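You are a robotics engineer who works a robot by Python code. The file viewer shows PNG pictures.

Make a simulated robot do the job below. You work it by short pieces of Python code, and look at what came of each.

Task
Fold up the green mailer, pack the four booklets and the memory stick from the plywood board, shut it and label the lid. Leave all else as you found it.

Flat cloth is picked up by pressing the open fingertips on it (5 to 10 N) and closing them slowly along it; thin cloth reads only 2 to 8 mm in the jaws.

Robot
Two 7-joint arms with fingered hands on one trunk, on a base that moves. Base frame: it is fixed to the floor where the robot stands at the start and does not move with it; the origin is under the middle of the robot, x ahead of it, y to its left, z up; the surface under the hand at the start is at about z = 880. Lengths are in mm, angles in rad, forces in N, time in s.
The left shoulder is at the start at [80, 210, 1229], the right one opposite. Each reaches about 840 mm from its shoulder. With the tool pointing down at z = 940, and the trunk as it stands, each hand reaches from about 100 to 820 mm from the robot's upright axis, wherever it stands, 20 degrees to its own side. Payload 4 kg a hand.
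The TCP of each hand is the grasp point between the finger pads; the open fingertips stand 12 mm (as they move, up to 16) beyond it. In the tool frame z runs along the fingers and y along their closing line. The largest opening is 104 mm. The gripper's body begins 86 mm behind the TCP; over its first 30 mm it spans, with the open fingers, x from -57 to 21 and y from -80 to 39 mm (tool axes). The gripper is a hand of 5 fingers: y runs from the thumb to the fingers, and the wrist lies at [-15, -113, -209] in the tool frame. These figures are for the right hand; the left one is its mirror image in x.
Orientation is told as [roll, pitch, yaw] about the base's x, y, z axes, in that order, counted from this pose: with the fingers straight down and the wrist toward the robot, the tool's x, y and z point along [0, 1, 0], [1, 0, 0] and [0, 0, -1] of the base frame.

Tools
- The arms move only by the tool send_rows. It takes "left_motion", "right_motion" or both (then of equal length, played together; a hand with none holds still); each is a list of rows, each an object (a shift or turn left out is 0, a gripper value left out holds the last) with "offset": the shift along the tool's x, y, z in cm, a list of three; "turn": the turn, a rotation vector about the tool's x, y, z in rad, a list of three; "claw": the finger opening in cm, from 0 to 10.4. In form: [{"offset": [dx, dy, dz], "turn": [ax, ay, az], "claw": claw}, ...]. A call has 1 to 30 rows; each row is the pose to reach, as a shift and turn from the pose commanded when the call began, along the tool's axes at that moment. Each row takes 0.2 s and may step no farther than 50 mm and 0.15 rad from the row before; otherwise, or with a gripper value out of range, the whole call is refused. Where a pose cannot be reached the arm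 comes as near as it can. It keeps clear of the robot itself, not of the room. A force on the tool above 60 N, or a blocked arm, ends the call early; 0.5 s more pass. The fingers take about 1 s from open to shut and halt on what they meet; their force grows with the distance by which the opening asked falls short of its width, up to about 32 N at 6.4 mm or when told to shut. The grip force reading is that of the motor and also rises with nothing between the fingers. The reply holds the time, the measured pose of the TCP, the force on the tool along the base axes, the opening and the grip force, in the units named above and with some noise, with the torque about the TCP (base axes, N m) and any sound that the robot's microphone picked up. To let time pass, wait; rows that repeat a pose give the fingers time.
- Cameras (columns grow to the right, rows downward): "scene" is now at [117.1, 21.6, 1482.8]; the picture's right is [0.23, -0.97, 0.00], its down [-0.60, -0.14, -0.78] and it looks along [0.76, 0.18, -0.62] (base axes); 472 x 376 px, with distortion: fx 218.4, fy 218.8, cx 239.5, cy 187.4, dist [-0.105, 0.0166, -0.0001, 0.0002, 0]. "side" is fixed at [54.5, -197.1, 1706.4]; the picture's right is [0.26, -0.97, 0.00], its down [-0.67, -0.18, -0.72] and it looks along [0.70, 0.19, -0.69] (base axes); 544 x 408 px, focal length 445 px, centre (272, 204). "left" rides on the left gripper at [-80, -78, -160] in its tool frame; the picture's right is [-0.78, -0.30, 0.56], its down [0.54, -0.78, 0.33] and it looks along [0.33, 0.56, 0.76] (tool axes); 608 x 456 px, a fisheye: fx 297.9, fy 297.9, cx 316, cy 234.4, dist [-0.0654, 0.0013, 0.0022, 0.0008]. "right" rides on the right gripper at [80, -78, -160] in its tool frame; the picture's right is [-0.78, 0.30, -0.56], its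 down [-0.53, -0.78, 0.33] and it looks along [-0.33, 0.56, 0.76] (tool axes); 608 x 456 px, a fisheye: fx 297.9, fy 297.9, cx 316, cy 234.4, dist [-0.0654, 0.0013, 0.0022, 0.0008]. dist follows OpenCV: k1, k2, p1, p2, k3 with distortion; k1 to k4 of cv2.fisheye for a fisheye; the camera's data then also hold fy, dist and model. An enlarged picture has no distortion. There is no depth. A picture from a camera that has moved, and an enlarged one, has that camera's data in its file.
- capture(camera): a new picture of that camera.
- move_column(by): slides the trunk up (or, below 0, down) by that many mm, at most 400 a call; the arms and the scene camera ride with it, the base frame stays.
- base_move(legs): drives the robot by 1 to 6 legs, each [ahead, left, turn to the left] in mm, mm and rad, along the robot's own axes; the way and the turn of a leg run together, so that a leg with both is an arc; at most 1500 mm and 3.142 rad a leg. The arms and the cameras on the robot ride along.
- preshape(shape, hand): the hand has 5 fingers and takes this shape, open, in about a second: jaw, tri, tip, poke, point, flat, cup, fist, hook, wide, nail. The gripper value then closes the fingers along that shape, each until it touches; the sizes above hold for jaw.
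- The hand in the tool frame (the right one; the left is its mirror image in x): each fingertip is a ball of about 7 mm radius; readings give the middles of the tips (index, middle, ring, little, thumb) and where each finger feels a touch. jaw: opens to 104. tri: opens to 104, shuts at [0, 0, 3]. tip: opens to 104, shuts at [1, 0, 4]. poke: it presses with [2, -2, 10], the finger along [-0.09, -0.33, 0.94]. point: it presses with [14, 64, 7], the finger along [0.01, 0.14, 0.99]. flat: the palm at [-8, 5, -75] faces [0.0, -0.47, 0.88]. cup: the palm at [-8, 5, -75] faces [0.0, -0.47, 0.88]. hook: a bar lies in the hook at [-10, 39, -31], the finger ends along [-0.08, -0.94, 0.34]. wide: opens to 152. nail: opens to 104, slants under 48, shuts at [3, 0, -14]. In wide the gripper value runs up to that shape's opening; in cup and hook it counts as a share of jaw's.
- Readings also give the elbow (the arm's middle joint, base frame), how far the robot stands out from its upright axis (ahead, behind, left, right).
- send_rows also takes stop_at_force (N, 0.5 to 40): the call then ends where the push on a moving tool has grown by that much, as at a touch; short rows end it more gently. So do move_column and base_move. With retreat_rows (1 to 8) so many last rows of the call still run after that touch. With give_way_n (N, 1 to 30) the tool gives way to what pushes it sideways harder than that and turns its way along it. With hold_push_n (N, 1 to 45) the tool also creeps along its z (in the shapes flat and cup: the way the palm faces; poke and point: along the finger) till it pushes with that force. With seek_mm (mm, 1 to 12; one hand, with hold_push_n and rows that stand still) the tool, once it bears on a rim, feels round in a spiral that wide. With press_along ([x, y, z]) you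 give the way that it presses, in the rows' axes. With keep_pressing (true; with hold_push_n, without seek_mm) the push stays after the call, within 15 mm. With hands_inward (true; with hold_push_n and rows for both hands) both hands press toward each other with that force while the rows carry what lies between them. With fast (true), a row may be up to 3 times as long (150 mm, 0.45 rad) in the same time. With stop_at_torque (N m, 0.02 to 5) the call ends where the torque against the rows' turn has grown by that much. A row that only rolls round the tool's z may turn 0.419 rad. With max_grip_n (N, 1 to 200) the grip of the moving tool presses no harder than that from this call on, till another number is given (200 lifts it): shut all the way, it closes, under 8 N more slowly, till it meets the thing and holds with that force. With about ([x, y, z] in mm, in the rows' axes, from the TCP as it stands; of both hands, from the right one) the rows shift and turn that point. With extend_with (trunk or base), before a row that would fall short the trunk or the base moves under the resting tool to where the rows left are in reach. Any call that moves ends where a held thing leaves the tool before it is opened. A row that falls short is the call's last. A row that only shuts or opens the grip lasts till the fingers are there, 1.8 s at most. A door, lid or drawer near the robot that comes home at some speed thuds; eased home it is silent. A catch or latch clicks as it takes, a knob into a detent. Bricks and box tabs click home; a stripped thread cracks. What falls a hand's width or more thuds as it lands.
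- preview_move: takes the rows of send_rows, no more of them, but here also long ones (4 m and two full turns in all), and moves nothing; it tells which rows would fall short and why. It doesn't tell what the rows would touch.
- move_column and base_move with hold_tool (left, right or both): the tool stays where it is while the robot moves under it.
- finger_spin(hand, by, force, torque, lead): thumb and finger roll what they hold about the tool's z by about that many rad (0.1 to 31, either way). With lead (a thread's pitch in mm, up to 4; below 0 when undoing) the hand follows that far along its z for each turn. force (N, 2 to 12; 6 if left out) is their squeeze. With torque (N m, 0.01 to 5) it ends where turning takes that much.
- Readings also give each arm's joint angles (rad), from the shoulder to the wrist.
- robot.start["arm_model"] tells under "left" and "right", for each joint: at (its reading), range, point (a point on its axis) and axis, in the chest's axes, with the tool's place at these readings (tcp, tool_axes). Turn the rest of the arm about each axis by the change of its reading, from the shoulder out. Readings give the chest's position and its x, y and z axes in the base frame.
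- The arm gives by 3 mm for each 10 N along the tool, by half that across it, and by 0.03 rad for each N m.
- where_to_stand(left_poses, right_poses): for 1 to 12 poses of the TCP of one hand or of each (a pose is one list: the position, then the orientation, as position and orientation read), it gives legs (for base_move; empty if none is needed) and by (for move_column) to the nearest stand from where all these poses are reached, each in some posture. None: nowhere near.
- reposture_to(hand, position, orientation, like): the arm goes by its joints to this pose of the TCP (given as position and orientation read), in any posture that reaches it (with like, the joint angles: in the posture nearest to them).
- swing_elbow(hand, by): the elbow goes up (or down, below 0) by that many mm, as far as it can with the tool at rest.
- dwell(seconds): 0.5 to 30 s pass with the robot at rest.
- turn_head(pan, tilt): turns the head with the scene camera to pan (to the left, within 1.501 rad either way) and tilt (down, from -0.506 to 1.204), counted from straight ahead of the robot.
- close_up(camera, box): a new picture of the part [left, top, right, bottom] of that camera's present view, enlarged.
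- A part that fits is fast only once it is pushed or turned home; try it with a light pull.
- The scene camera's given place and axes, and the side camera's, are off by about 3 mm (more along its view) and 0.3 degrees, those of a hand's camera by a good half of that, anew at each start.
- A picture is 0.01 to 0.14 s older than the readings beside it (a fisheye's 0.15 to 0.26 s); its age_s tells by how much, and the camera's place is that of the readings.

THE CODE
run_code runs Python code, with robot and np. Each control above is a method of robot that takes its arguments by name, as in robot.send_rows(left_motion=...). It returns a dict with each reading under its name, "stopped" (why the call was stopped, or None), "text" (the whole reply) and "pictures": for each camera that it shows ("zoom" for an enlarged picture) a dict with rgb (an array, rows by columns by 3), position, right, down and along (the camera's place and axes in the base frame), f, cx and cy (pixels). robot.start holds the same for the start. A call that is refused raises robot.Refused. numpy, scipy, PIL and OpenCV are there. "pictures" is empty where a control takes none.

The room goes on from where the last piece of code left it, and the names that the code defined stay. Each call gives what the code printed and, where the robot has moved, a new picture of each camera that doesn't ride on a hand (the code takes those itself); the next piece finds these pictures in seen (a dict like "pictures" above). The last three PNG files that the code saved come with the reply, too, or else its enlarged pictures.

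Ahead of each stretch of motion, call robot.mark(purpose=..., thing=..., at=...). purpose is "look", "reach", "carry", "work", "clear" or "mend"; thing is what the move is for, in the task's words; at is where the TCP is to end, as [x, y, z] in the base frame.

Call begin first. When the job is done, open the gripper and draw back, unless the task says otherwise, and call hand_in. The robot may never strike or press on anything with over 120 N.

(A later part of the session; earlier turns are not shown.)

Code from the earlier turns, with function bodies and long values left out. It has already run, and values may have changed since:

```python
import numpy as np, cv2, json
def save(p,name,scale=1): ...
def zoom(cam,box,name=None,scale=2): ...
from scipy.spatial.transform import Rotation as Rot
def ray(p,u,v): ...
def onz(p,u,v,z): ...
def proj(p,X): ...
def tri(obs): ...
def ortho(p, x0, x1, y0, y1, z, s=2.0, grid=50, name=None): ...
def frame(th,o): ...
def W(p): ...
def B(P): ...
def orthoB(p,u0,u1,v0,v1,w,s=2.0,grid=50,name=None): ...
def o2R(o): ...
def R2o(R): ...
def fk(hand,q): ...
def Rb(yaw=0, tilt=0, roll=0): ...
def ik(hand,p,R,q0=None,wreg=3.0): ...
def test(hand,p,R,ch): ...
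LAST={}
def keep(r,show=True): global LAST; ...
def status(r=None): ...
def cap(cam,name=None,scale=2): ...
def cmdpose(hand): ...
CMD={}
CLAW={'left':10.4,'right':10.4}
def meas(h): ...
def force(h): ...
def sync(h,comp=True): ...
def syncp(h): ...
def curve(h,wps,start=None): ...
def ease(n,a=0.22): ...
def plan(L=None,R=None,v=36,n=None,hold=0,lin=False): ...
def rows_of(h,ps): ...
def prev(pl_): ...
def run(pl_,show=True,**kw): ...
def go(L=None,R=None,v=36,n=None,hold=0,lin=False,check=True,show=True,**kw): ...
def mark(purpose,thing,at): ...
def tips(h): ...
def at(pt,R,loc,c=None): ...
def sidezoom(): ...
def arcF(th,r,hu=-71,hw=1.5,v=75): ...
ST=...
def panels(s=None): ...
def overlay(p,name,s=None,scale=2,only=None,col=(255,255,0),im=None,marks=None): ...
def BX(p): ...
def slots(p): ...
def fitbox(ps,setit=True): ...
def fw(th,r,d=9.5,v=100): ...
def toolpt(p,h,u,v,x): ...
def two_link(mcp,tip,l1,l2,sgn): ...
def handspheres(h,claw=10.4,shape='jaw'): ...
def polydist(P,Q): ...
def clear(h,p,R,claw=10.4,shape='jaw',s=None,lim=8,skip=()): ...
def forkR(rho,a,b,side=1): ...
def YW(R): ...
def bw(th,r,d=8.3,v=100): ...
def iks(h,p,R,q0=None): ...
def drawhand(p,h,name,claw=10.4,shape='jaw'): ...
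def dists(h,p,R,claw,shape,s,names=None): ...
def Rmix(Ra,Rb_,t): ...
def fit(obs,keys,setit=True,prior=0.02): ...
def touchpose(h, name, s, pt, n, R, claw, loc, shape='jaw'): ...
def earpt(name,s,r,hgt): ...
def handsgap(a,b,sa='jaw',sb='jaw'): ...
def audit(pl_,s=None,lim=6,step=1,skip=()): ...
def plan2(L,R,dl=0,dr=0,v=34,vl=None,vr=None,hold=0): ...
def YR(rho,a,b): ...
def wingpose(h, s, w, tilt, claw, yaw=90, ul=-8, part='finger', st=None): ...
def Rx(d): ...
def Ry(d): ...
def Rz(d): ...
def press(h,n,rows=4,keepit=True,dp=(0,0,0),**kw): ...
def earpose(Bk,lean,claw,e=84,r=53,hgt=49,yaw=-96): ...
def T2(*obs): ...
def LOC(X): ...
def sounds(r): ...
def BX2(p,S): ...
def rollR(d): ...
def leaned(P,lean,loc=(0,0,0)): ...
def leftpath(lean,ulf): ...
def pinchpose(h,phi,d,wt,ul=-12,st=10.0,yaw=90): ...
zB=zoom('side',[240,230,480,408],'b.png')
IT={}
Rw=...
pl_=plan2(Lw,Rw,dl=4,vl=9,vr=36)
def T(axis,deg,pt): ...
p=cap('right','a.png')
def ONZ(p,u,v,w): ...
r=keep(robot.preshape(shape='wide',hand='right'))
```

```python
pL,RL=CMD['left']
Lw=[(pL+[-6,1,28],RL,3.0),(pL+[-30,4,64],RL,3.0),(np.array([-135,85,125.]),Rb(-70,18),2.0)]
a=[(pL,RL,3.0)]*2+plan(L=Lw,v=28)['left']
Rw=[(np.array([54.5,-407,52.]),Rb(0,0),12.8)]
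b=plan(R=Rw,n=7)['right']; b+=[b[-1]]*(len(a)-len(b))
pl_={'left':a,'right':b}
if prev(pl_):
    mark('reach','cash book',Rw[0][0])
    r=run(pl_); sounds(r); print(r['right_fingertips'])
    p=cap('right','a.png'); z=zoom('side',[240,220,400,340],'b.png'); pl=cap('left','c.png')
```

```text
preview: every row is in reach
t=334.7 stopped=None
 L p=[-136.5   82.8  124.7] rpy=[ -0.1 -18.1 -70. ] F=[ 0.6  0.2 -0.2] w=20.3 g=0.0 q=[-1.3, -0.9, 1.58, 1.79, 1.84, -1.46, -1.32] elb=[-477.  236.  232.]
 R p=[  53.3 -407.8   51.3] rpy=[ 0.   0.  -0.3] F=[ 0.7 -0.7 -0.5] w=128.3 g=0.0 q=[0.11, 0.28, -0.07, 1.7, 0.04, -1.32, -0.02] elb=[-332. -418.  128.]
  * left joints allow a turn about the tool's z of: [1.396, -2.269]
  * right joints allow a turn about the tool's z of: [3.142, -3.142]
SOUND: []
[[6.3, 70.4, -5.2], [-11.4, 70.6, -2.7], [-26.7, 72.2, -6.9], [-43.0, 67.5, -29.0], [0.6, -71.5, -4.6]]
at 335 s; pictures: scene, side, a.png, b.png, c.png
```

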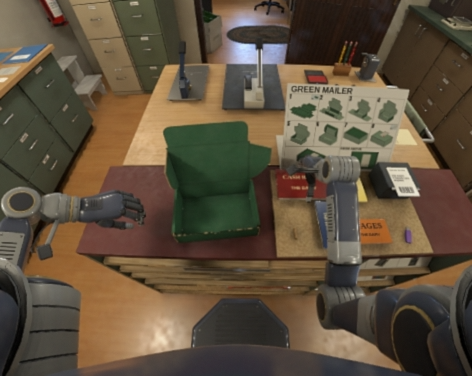

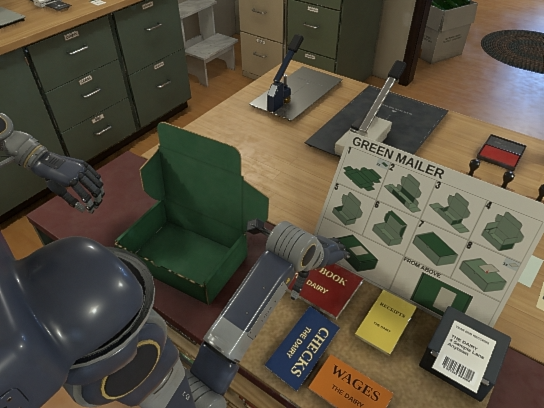

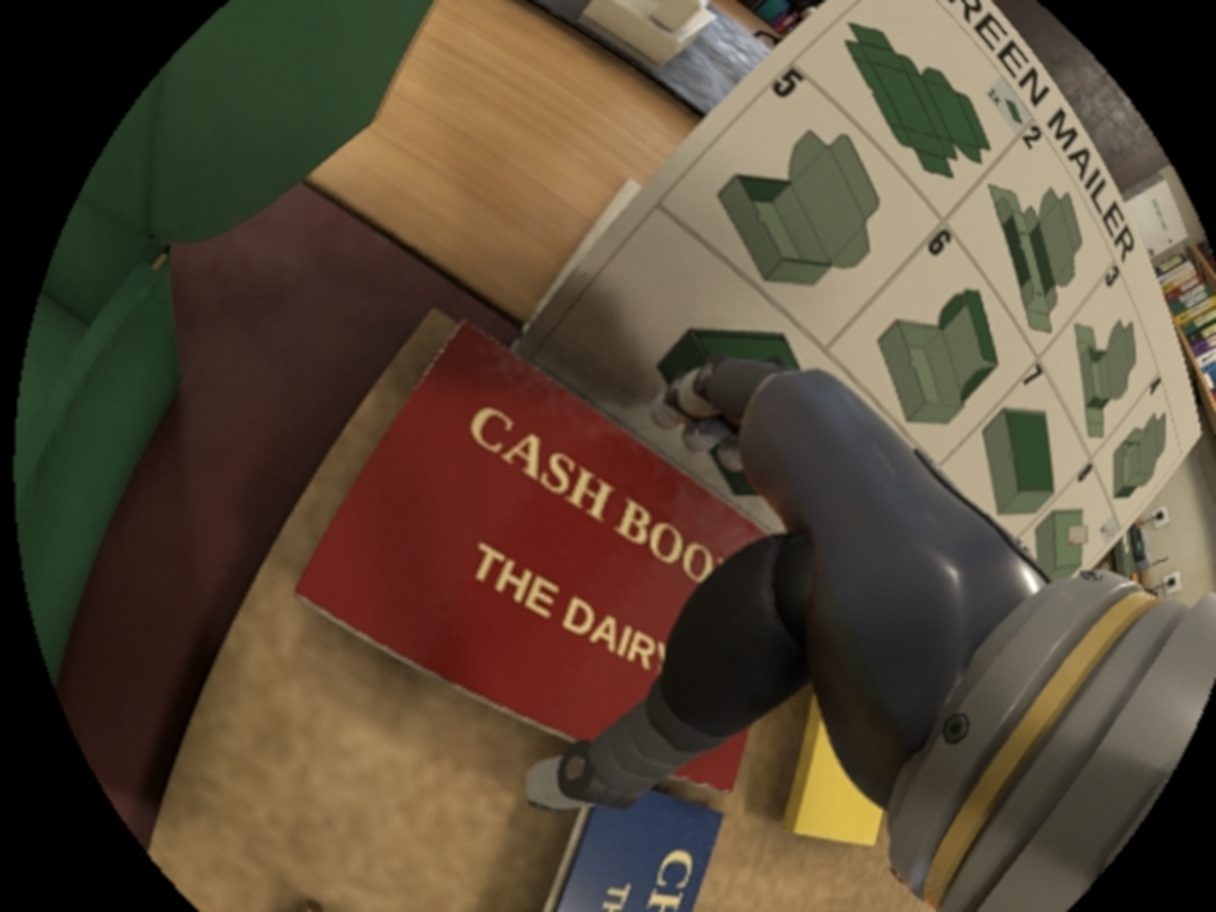

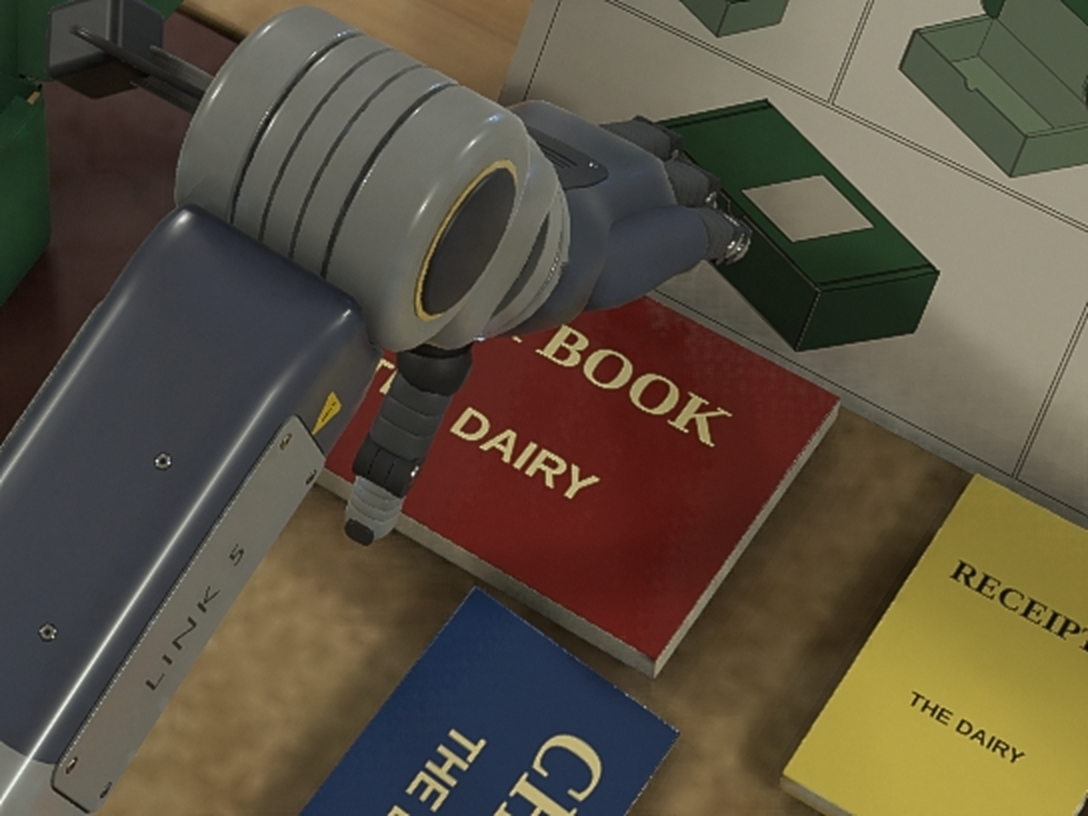

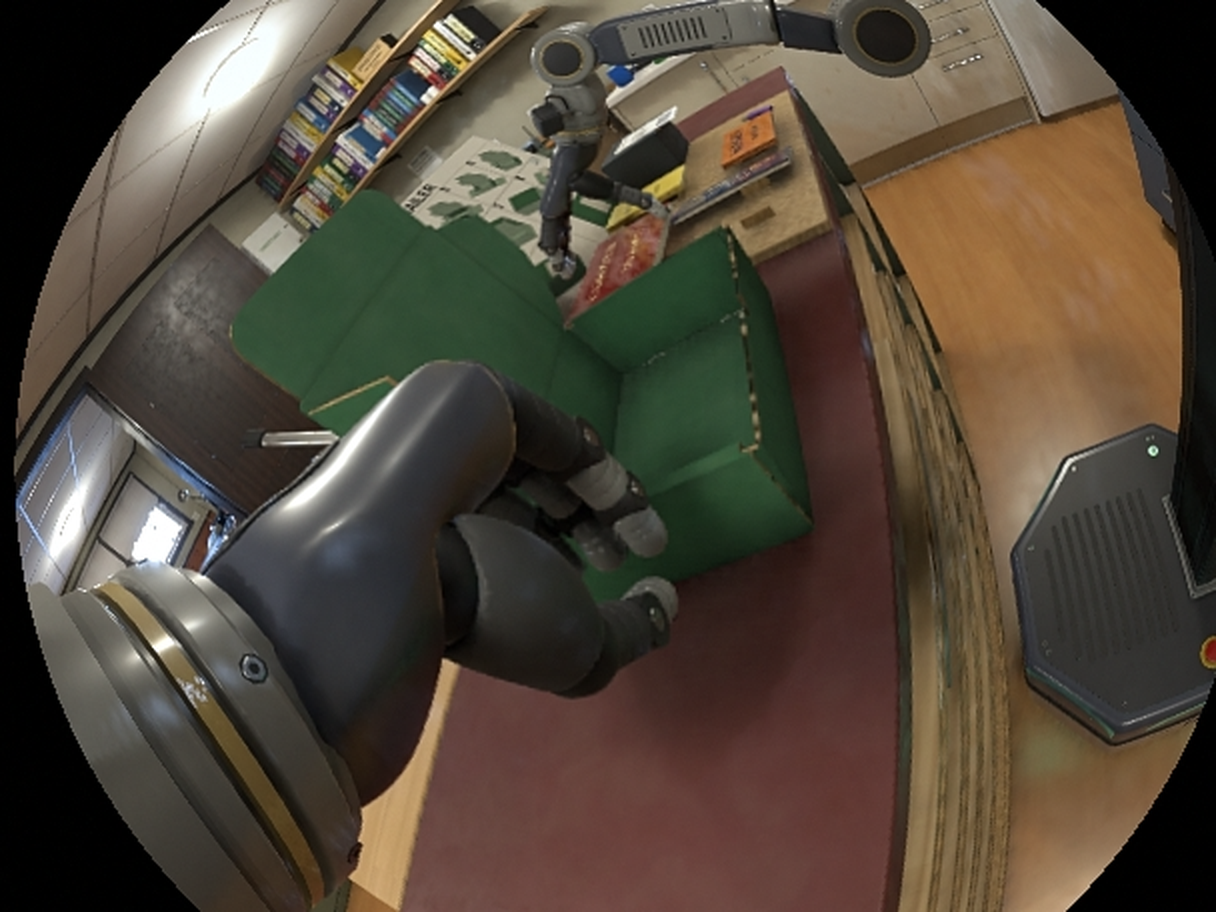

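```python
import inspect
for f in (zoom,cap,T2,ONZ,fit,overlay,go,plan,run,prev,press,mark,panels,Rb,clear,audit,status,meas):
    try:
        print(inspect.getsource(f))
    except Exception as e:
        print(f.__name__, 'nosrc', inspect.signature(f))
print(ST)
print(IT)
zs=zoom('scene',[140,130,300,260],'zs')
```

```text
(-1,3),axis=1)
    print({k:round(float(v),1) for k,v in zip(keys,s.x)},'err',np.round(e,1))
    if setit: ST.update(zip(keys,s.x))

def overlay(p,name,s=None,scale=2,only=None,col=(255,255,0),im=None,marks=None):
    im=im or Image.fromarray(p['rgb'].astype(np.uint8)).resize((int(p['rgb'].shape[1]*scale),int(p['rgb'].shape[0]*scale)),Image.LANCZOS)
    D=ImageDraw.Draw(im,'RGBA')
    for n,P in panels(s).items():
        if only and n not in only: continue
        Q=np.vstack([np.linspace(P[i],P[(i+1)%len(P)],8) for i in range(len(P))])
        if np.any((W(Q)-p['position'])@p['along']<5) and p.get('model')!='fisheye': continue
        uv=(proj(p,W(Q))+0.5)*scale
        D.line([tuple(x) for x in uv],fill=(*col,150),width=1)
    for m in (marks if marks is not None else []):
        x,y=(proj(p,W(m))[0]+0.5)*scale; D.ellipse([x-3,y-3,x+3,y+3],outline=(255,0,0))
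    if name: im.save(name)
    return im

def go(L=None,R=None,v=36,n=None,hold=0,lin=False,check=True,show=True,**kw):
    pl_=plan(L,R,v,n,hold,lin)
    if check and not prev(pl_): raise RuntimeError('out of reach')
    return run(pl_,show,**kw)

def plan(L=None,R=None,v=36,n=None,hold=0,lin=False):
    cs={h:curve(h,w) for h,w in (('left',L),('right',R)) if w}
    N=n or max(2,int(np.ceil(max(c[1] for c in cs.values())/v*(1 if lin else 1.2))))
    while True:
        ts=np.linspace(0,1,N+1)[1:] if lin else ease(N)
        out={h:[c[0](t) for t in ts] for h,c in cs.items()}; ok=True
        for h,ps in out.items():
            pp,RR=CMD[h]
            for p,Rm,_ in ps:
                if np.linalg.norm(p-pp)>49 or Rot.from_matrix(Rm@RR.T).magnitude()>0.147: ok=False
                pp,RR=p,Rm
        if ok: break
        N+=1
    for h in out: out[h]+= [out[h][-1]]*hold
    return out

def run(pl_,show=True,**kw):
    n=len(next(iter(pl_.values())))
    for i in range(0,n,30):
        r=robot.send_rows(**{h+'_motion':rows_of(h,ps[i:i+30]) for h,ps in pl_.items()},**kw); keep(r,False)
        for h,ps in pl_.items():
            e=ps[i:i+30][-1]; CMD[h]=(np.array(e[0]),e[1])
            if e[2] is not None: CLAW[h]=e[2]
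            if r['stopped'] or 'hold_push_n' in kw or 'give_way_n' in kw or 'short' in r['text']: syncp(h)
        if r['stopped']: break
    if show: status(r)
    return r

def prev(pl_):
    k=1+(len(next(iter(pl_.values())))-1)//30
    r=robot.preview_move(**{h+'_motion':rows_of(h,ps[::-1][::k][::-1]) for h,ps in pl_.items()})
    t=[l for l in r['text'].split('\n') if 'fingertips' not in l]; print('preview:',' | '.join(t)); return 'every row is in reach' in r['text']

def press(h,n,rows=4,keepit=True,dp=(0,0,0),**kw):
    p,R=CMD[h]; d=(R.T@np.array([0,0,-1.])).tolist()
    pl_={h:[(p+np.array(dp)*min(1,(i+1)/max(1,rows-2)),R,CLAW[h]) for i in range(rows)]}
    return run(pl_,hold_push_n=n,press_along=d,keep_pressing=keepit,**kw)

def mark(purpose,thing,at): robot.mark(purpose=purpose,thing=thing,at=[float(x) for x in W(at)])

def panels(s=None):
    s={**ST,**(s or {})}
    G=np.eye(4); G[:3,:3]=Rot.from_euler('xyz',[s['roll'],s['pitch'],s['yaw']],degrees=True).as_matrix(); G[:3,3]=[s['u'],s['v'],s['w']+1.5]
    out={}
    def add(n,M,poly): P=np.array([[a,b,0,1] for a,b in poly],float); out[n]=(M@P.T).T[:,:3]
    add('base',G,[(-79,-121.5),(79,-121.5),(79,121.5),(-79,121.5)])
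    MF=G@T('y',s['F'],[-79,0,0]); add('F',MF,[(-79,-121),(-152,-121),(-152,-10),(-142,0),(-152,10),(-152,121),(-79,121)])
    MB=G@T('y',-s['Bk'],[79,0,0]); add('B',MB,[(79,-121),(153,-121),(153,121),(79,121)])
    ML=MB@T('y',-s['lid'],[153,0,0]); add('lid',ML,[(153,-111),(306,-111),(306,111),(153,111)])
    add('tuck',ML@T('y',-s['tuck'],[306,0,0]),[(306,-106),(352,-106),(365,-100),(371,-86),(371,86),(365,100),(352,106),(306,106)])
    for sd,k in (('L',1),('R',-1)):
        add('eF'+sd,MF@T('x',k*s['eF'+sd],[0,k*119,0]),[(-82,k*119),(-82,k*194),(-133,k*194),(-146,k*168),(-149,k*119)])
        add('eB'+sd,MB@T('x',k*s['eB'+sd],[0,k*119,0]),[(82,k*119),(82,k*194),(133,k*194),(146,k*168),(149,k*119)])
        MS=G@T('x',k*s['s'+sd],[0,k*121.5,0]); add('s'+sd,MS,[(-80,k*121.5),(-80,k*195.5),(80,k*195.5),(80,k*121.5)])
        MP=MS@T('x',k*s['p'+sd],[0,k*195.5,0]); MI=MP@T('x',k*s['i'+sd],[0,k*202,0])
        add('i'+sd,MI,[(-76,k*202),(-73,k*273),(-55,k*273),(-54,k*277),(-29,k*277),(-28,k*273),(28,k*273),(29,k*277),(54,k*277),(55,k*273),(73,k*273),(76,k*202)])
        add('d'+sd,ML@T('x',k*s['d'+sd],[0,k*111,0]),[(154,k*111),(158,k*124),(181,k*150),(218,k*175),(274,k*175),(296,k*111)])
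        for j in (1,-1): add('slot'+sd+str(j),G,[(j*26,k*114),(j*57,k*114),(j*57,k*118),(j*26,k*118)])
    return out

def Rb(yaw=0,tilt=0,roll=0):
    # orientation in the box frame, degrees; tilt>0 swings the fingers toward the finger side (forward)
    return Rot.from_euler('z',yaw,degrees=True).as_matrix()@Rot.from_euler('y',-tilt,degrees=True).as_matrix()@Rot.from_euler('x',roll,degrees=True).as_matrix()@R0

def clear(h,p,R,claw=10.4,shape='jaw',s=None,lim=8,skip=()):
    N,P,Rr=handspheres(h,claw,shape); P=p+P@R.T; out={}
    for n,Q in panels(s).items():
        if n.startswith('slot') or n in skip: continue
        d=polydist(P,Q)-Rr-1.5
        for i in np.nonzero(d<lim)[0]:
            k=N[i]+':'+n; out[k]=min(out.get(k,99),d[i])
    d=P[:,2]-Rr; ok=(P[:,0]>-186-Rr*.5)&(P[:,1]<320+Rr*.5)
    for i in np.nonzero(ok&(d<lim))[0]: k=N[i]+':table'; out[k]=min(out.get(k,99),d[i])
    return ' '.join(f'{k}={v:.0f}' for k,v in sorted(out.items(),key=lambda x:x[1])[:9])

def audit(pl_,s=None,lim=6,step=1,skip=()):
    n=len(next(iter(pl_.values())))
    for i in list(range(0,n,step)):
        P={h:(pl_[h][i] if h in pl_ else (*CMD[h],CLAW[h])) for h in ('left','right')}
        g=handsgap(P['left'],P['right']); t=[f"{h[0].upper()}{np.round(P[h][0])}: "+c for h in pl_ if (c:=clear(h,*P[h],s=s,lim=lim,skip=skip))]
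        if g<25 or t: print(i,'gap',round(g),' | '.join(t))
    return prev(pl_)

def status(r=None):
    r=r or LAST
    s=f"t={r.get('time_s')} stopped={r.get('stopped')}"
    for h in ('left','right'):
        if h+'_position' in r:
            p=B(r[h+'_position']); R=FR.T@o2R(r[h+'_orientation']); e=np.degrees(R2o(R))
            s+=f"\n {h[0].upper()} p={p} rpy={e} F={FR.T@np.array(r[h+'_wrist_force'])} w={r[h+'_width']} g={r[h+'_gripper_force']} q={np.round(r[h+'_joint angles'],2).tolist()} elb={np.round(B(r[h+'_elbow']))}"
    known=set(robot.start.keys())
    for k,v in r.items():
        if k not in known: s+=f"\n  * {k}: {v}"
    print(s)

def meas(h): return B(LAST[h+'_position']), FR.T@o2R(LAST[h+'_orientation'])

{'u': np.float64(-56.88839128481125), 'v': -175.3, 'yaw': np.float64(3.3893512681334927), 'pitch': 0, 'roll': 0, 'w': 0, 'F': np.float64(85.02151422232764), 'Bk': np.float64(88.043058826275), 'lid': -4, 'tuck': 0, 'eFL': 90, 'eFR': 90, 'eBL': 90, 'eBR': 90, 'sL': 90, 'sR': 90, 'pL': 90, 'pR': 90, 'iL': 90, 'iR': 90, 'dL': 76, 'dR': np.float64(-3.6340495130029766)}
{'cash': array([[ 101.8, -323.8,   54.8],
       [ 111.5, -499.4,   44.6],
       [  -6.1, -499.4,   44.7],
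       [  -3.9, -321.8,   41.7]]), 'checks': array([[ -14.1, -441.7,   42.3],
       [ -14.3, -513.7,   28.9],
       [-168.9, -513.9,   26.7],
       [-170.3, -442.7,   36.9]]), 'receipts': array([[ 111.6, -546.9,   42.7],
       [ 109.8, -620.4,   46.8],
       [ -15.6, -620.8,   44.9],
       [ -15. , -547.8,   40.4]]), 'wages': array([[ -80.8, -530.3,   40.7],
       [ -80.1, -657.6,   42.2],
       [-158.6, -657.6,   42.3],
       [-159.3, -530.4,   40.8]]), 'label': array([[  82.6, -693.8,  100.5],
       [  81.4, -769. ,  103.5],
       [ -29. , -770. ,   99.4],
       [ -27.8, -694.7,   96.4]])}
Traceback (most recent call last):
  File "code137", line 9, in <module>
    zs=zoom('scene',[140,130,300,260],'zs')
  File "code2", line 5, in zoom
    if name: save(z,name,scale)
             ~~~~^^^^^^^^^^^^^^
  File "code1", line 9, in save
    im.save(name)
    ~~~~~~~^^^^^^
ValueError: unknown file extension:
at 335 s; pictures: 561_zoom.png
```

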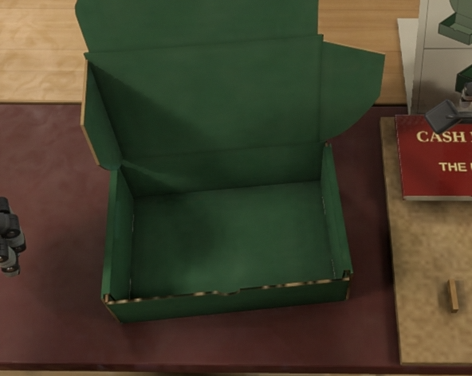

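```python
zs=zoom('scene',[140,130,300,260],'zs.png')
zz=zoom('side',[60,160,330,380],'zz.png')
pl=cap('left','pl.png')
```

```text
at 335 s; pictures: zs.png, zz.png, pl.png
```

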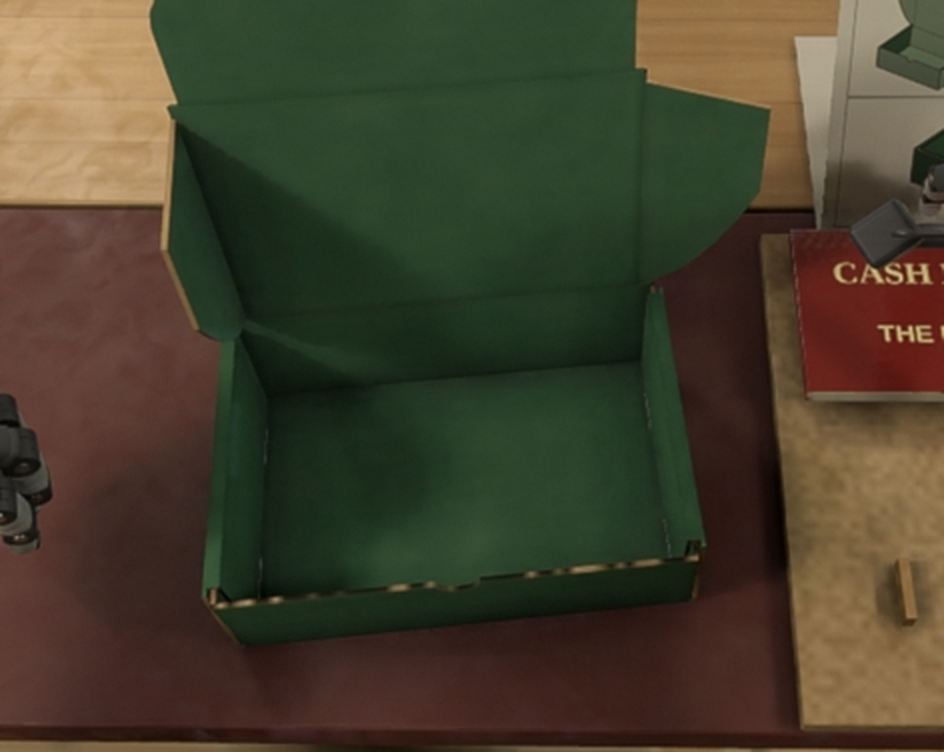

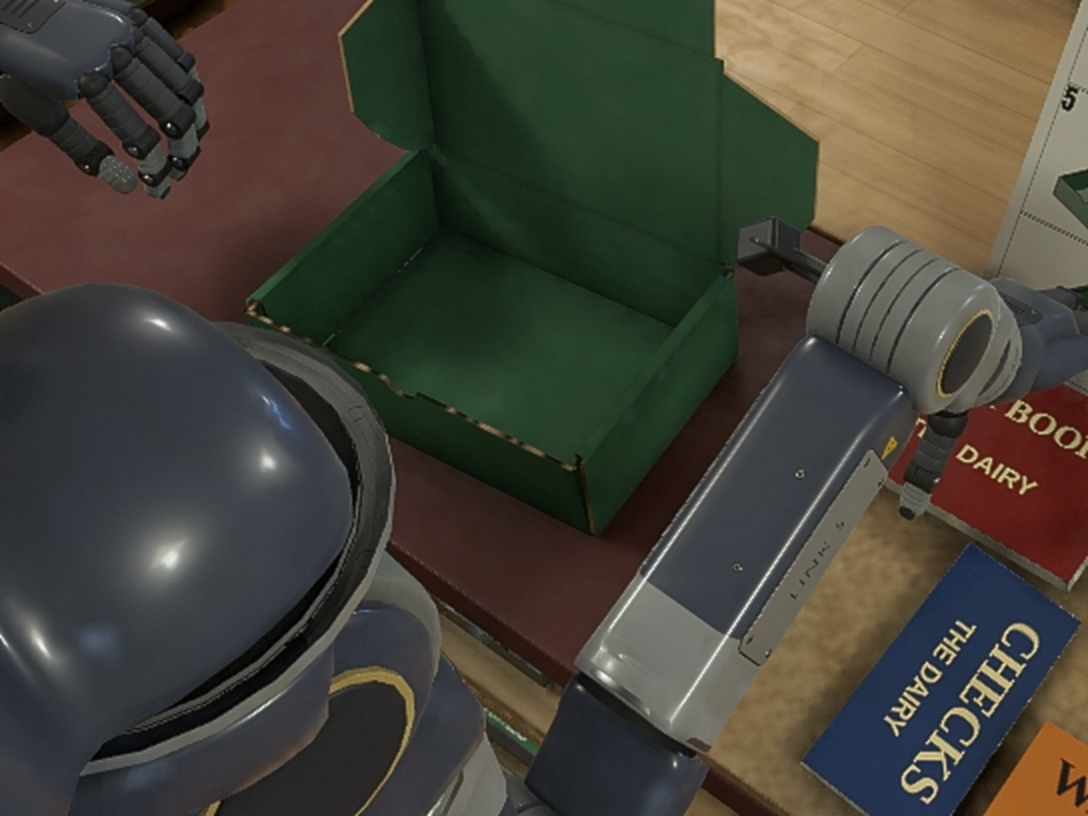

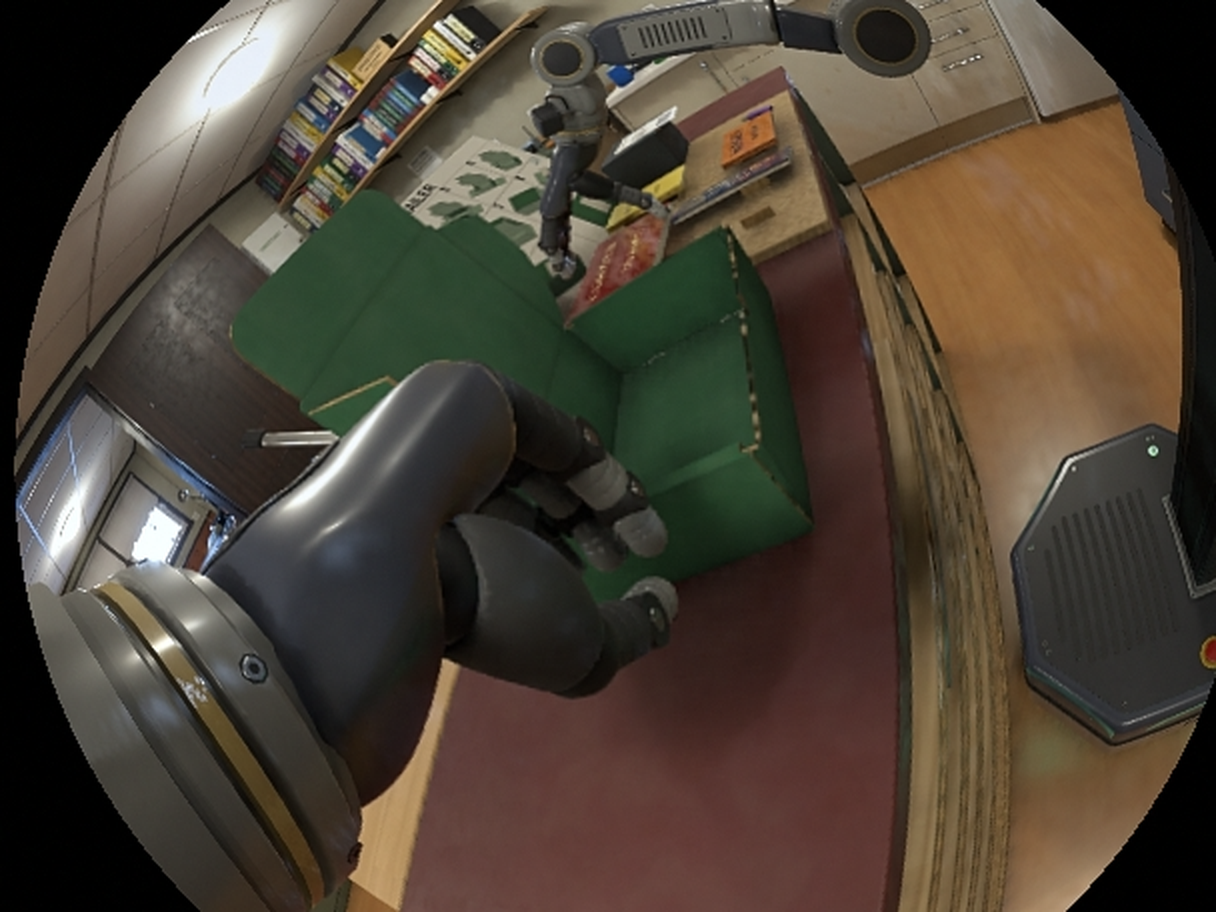

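```python
ST.update(u=-60,v=-120,yaw=7)
obs=[(zs,'F',6,242,645),(zs,'F',0,695,600),(zs,'F',5,212,606),(zs,'F',1,700,558),(zs,'lid',1,645,69),(zs,'lid',2,170,107),(zs,'dR',4,770,108),(zs,'dL',4,163,250),
(zz,'F',0,593,534),(zz,'F',1,578,470),(zz,'F',5,250,310),(zz,'lid',1,723,62),(zz,'dR',4,818,141),(zz,'dL',4,340,34),
(pl,'F',6,812,528),(pl,'F',5,757,449),(pl,'F',1,730,228)]
fit(obs,['u','v','yaw','F','Bk','lid','dL','dR'])
overlay(zs,'a.png'); overlay(zz,'b.png'); p=cap('right','p.png')
status()
```

```text
{'u': -49.6, 'v': -120.1, 'yaw': 6.4, 'F': 85.1, 'Bk': 86.8, 'lid': -3.4, 'dL': 83.4, 'dR': -1.6} err [0.8 6.  1.7 2.2 3.8 1.7 4.7 2.4 1.8 1.4 2.8 3.1 4.5 2.6 2.2 3.7 3.6]
t=334.7 stopped=None
 L p=[-136.5   82.8  124.7] rpy=[ -0.1 -18.1 -70. ] F=[ 0.6  0.2 -0.2] w=20.3 g=0.0 q=[-1.3, -0.9, 1.58, 1.79, 1.84, -1.46, -1.32] elb=[-477.  236.  232.]
 R p=[  53.3 -407.8   51.3] rpy=[ 0.   0.  -0.3] F=[ 0.7 -0.7 -0.5] w=128.3 g=0.0 q=[0.11, 0.28, -0.07, 1.7, 0.04, -1.32, -0.02] elb=[-332. -418.  128.]
  * left joints allow a turn about the tool's z of: [1.396, -2.269]
  * right joints allow a turn about the tool's z of: [3.142, -3.142]
  * right_touch: [[1.2, 4.5, -1.9], [-8.0, 2.8, 4.2], None, None, None]
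  * stopped in row 6 (right hand): the force on the tool changed by as much as was asked; the commanded pose now lies on the row's line, as far along as the tool got
  * left_mean force: [2.1, 2.9, 1.36]
  * right_mean force: [-5.0, -0.09, 17.66]
  * right_still pressing with: 20
  * left_touch: [[-5.2, 6.5, 2.6], [8.9, 4.8, -0.3], None, None, [-0.4, -4.0, 2.9]]
  * stopped in row 9 (left hand): the force on the tool changed by as much as was asked; the commanded pose now lies on the row's line, as far along as the tool got
  * left_still pressing with: 14
  * heard: click, click
at 335 s; pictures: a.png, b.png, p.png
```

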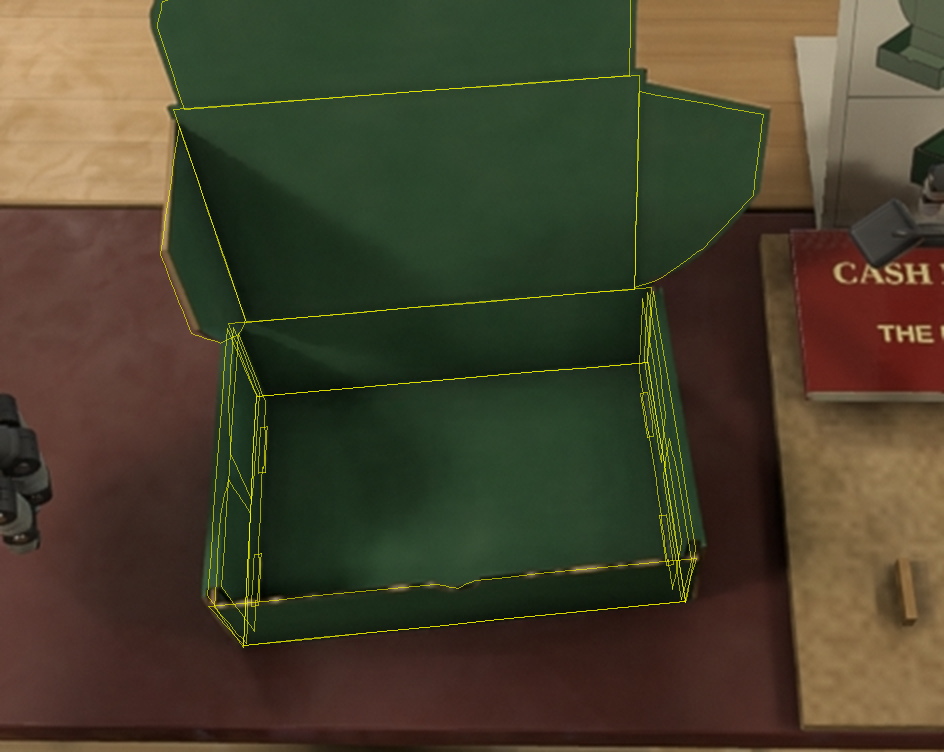

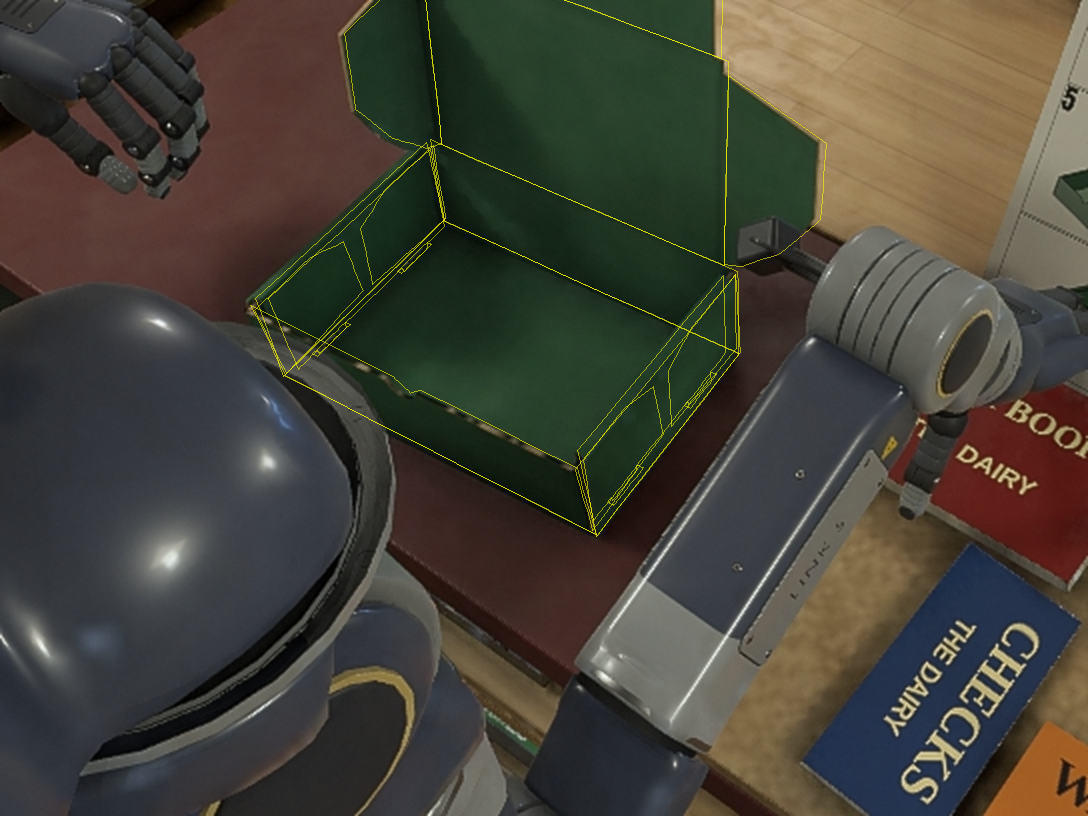

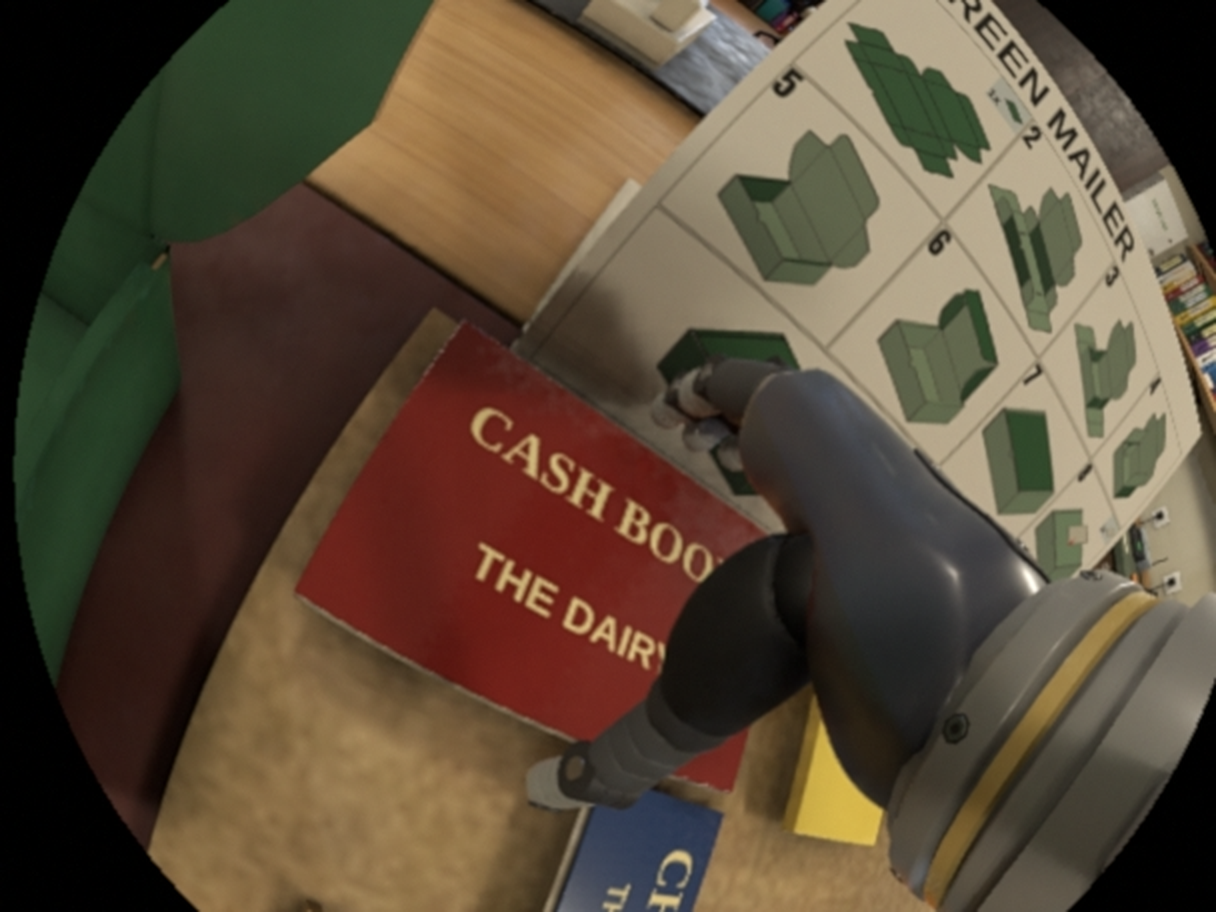

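```python
for k in [k for k in list(LAST) if k not in robot.start]: LAST.pop(k)
mark('reach','cash book (booklet)',(54.5,-407,38.5))
r=go(R=[((54.5,-407,38.5),Rb(0,0),12.8)],n=2,stop_at_force=5)
if not r['stopped']:
    r=go(R=[((54.5,-407,38.5),Rb(0,0),9.5)],n=2,hold=2,max_grip_n=20)
p=cap('right','p.png')
```

```text
preview: every row is in reach
t=335.7 stopped=None
 L p=[-136.8   82.8  124.6] rpy=[  0.1 -17.9 -70. ] F=[ 0.2 -0.3  0.1] w=21.1 g=0.1 q=[-1.3, -0.9, 1.58, 1.79, 1.84, -1.46, -1.32] elb=[-477.  236.  232.]
 R p=[  54.1 -408.1   38.3] rpy=[ 0.   0.  -0.3] F=[ 0.5 -0.4  0.2] w=128.3 g=0.1 q=[0.11, 0.26, -0.07, 1.67, 0.04, -1.28, -0.03] elb=[-336. -417.  125.]
  * right joints allow a turn about the tool's z of: [3.142, -3.142]
preview: every row is in reach
t=337.8 stopped=None
 L p=[-137.6   84.3  125.1] rpy=[  0.1 -18.  -70.2] F=[ 0.3  0.2 -0.4] w=21.1 g=0.1 q=[-1.3, -0.9, 1.58, 1.78, 1.84, -1.46, -1.32] elb=[-479.  233.  234.]
 R p=[  52.4 -408.2   45. ] rpy=[-0.  -0.9 -0.1] F=[-2.5 -1.1 10.5] w=90.6 g=6.1 q=[0.11, 0.26, -0.07, 1.68, 0.04, -1.28, -0.02] elb=[-336. -418.  126.]
  * left_mean force: [-0.09, 0.11, -0.01]
  * right_mean force: [-0.88, 0.26, 5.41]
  * right_touch: [[7.2, 52.0, 10.9], [-9.1, 58.1, 10.5], None, None, [0.0, -48.3, 9.6]]
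  * right joints allow a turn about the tool's z of: [3.142, -3.142]
at 338 s; pictures: scene, side, p.png
```

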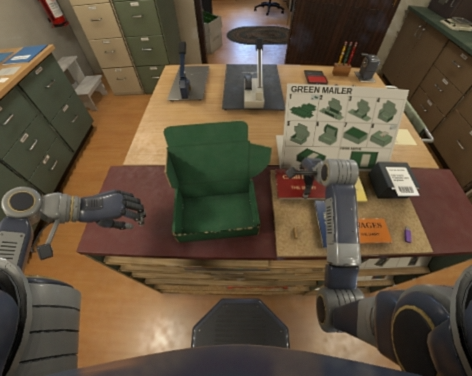

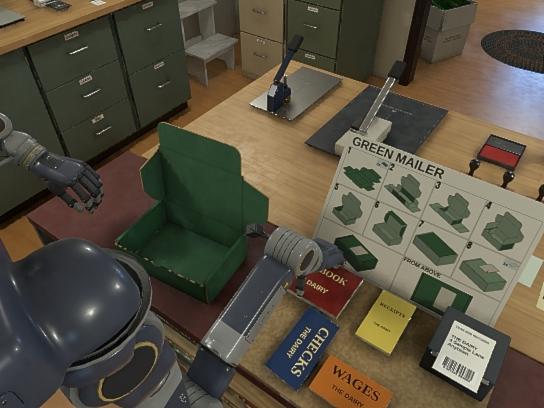

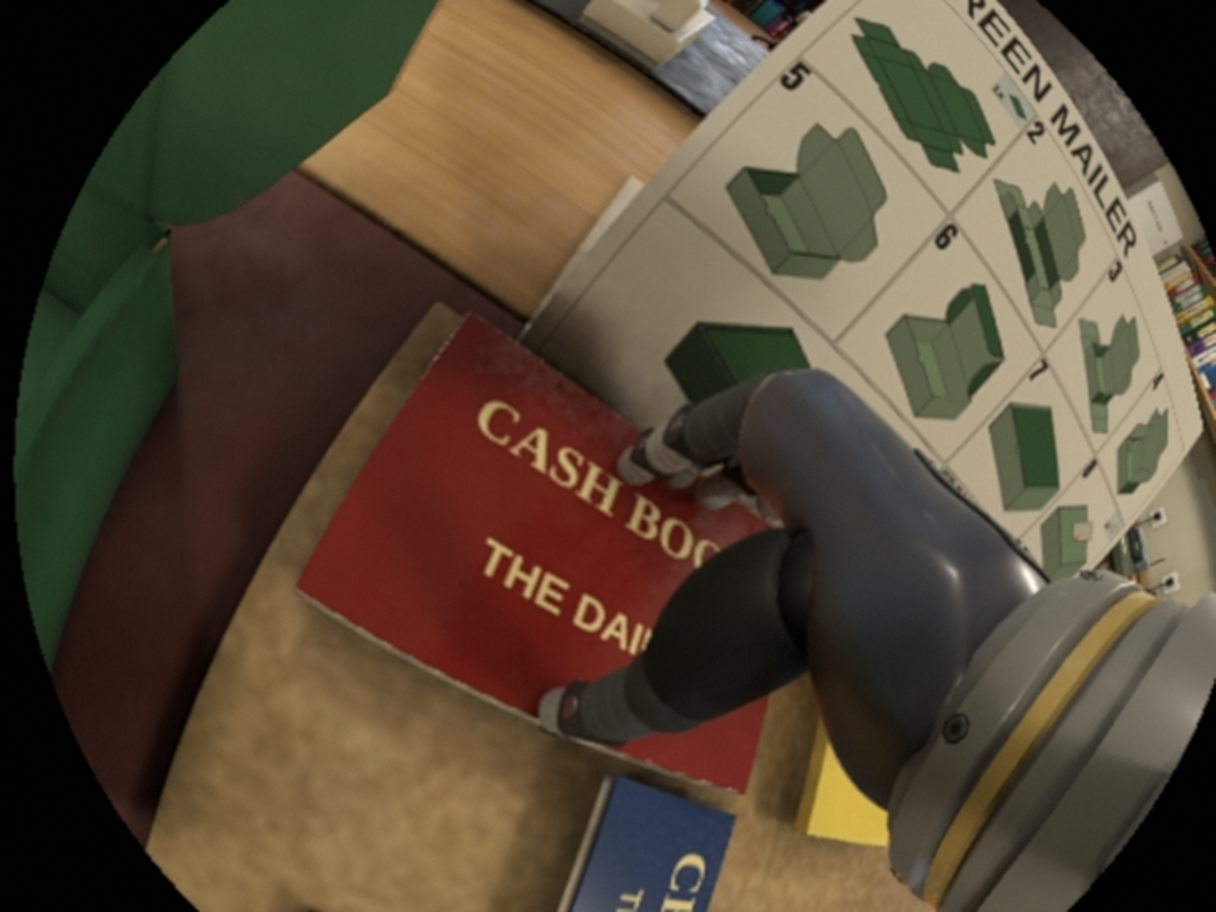

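```python
zA=zoom('scene',[268,155,448,262],'zA.png'); zB=zoom('side',[240,230,480,408],'zB.png')
for n,(u,v) in dict(nl=(300,592),fl=(470,313),nr=(747,792),ckfl=(613,778),ckfr=(735,815)).items():
    print(n,ONZ(p,u,v,35),ONZ(p,u,v,44))
pz=zoom('right',[120,130,460,456],'pz.png')
```

```text
nl [   0.8 -322.5   35. ] [  -0.7 -322.8   44. ]
fl [ 117.8 -321.2   35. ] [ 110.1 -321.5   44. ]
nr [   2.3 -497.3   35. ] [   0.7 -488.3   44. ]
ckfl [  -8.3 -435.6   35. ] [  -9.2 -429.9   44. ]
ckfr [  -8.3 -494.2   35. ] [  -9.3 -485.4   44. ]
at 338 s; pictures: zA.png, zB.png, pz.png
```

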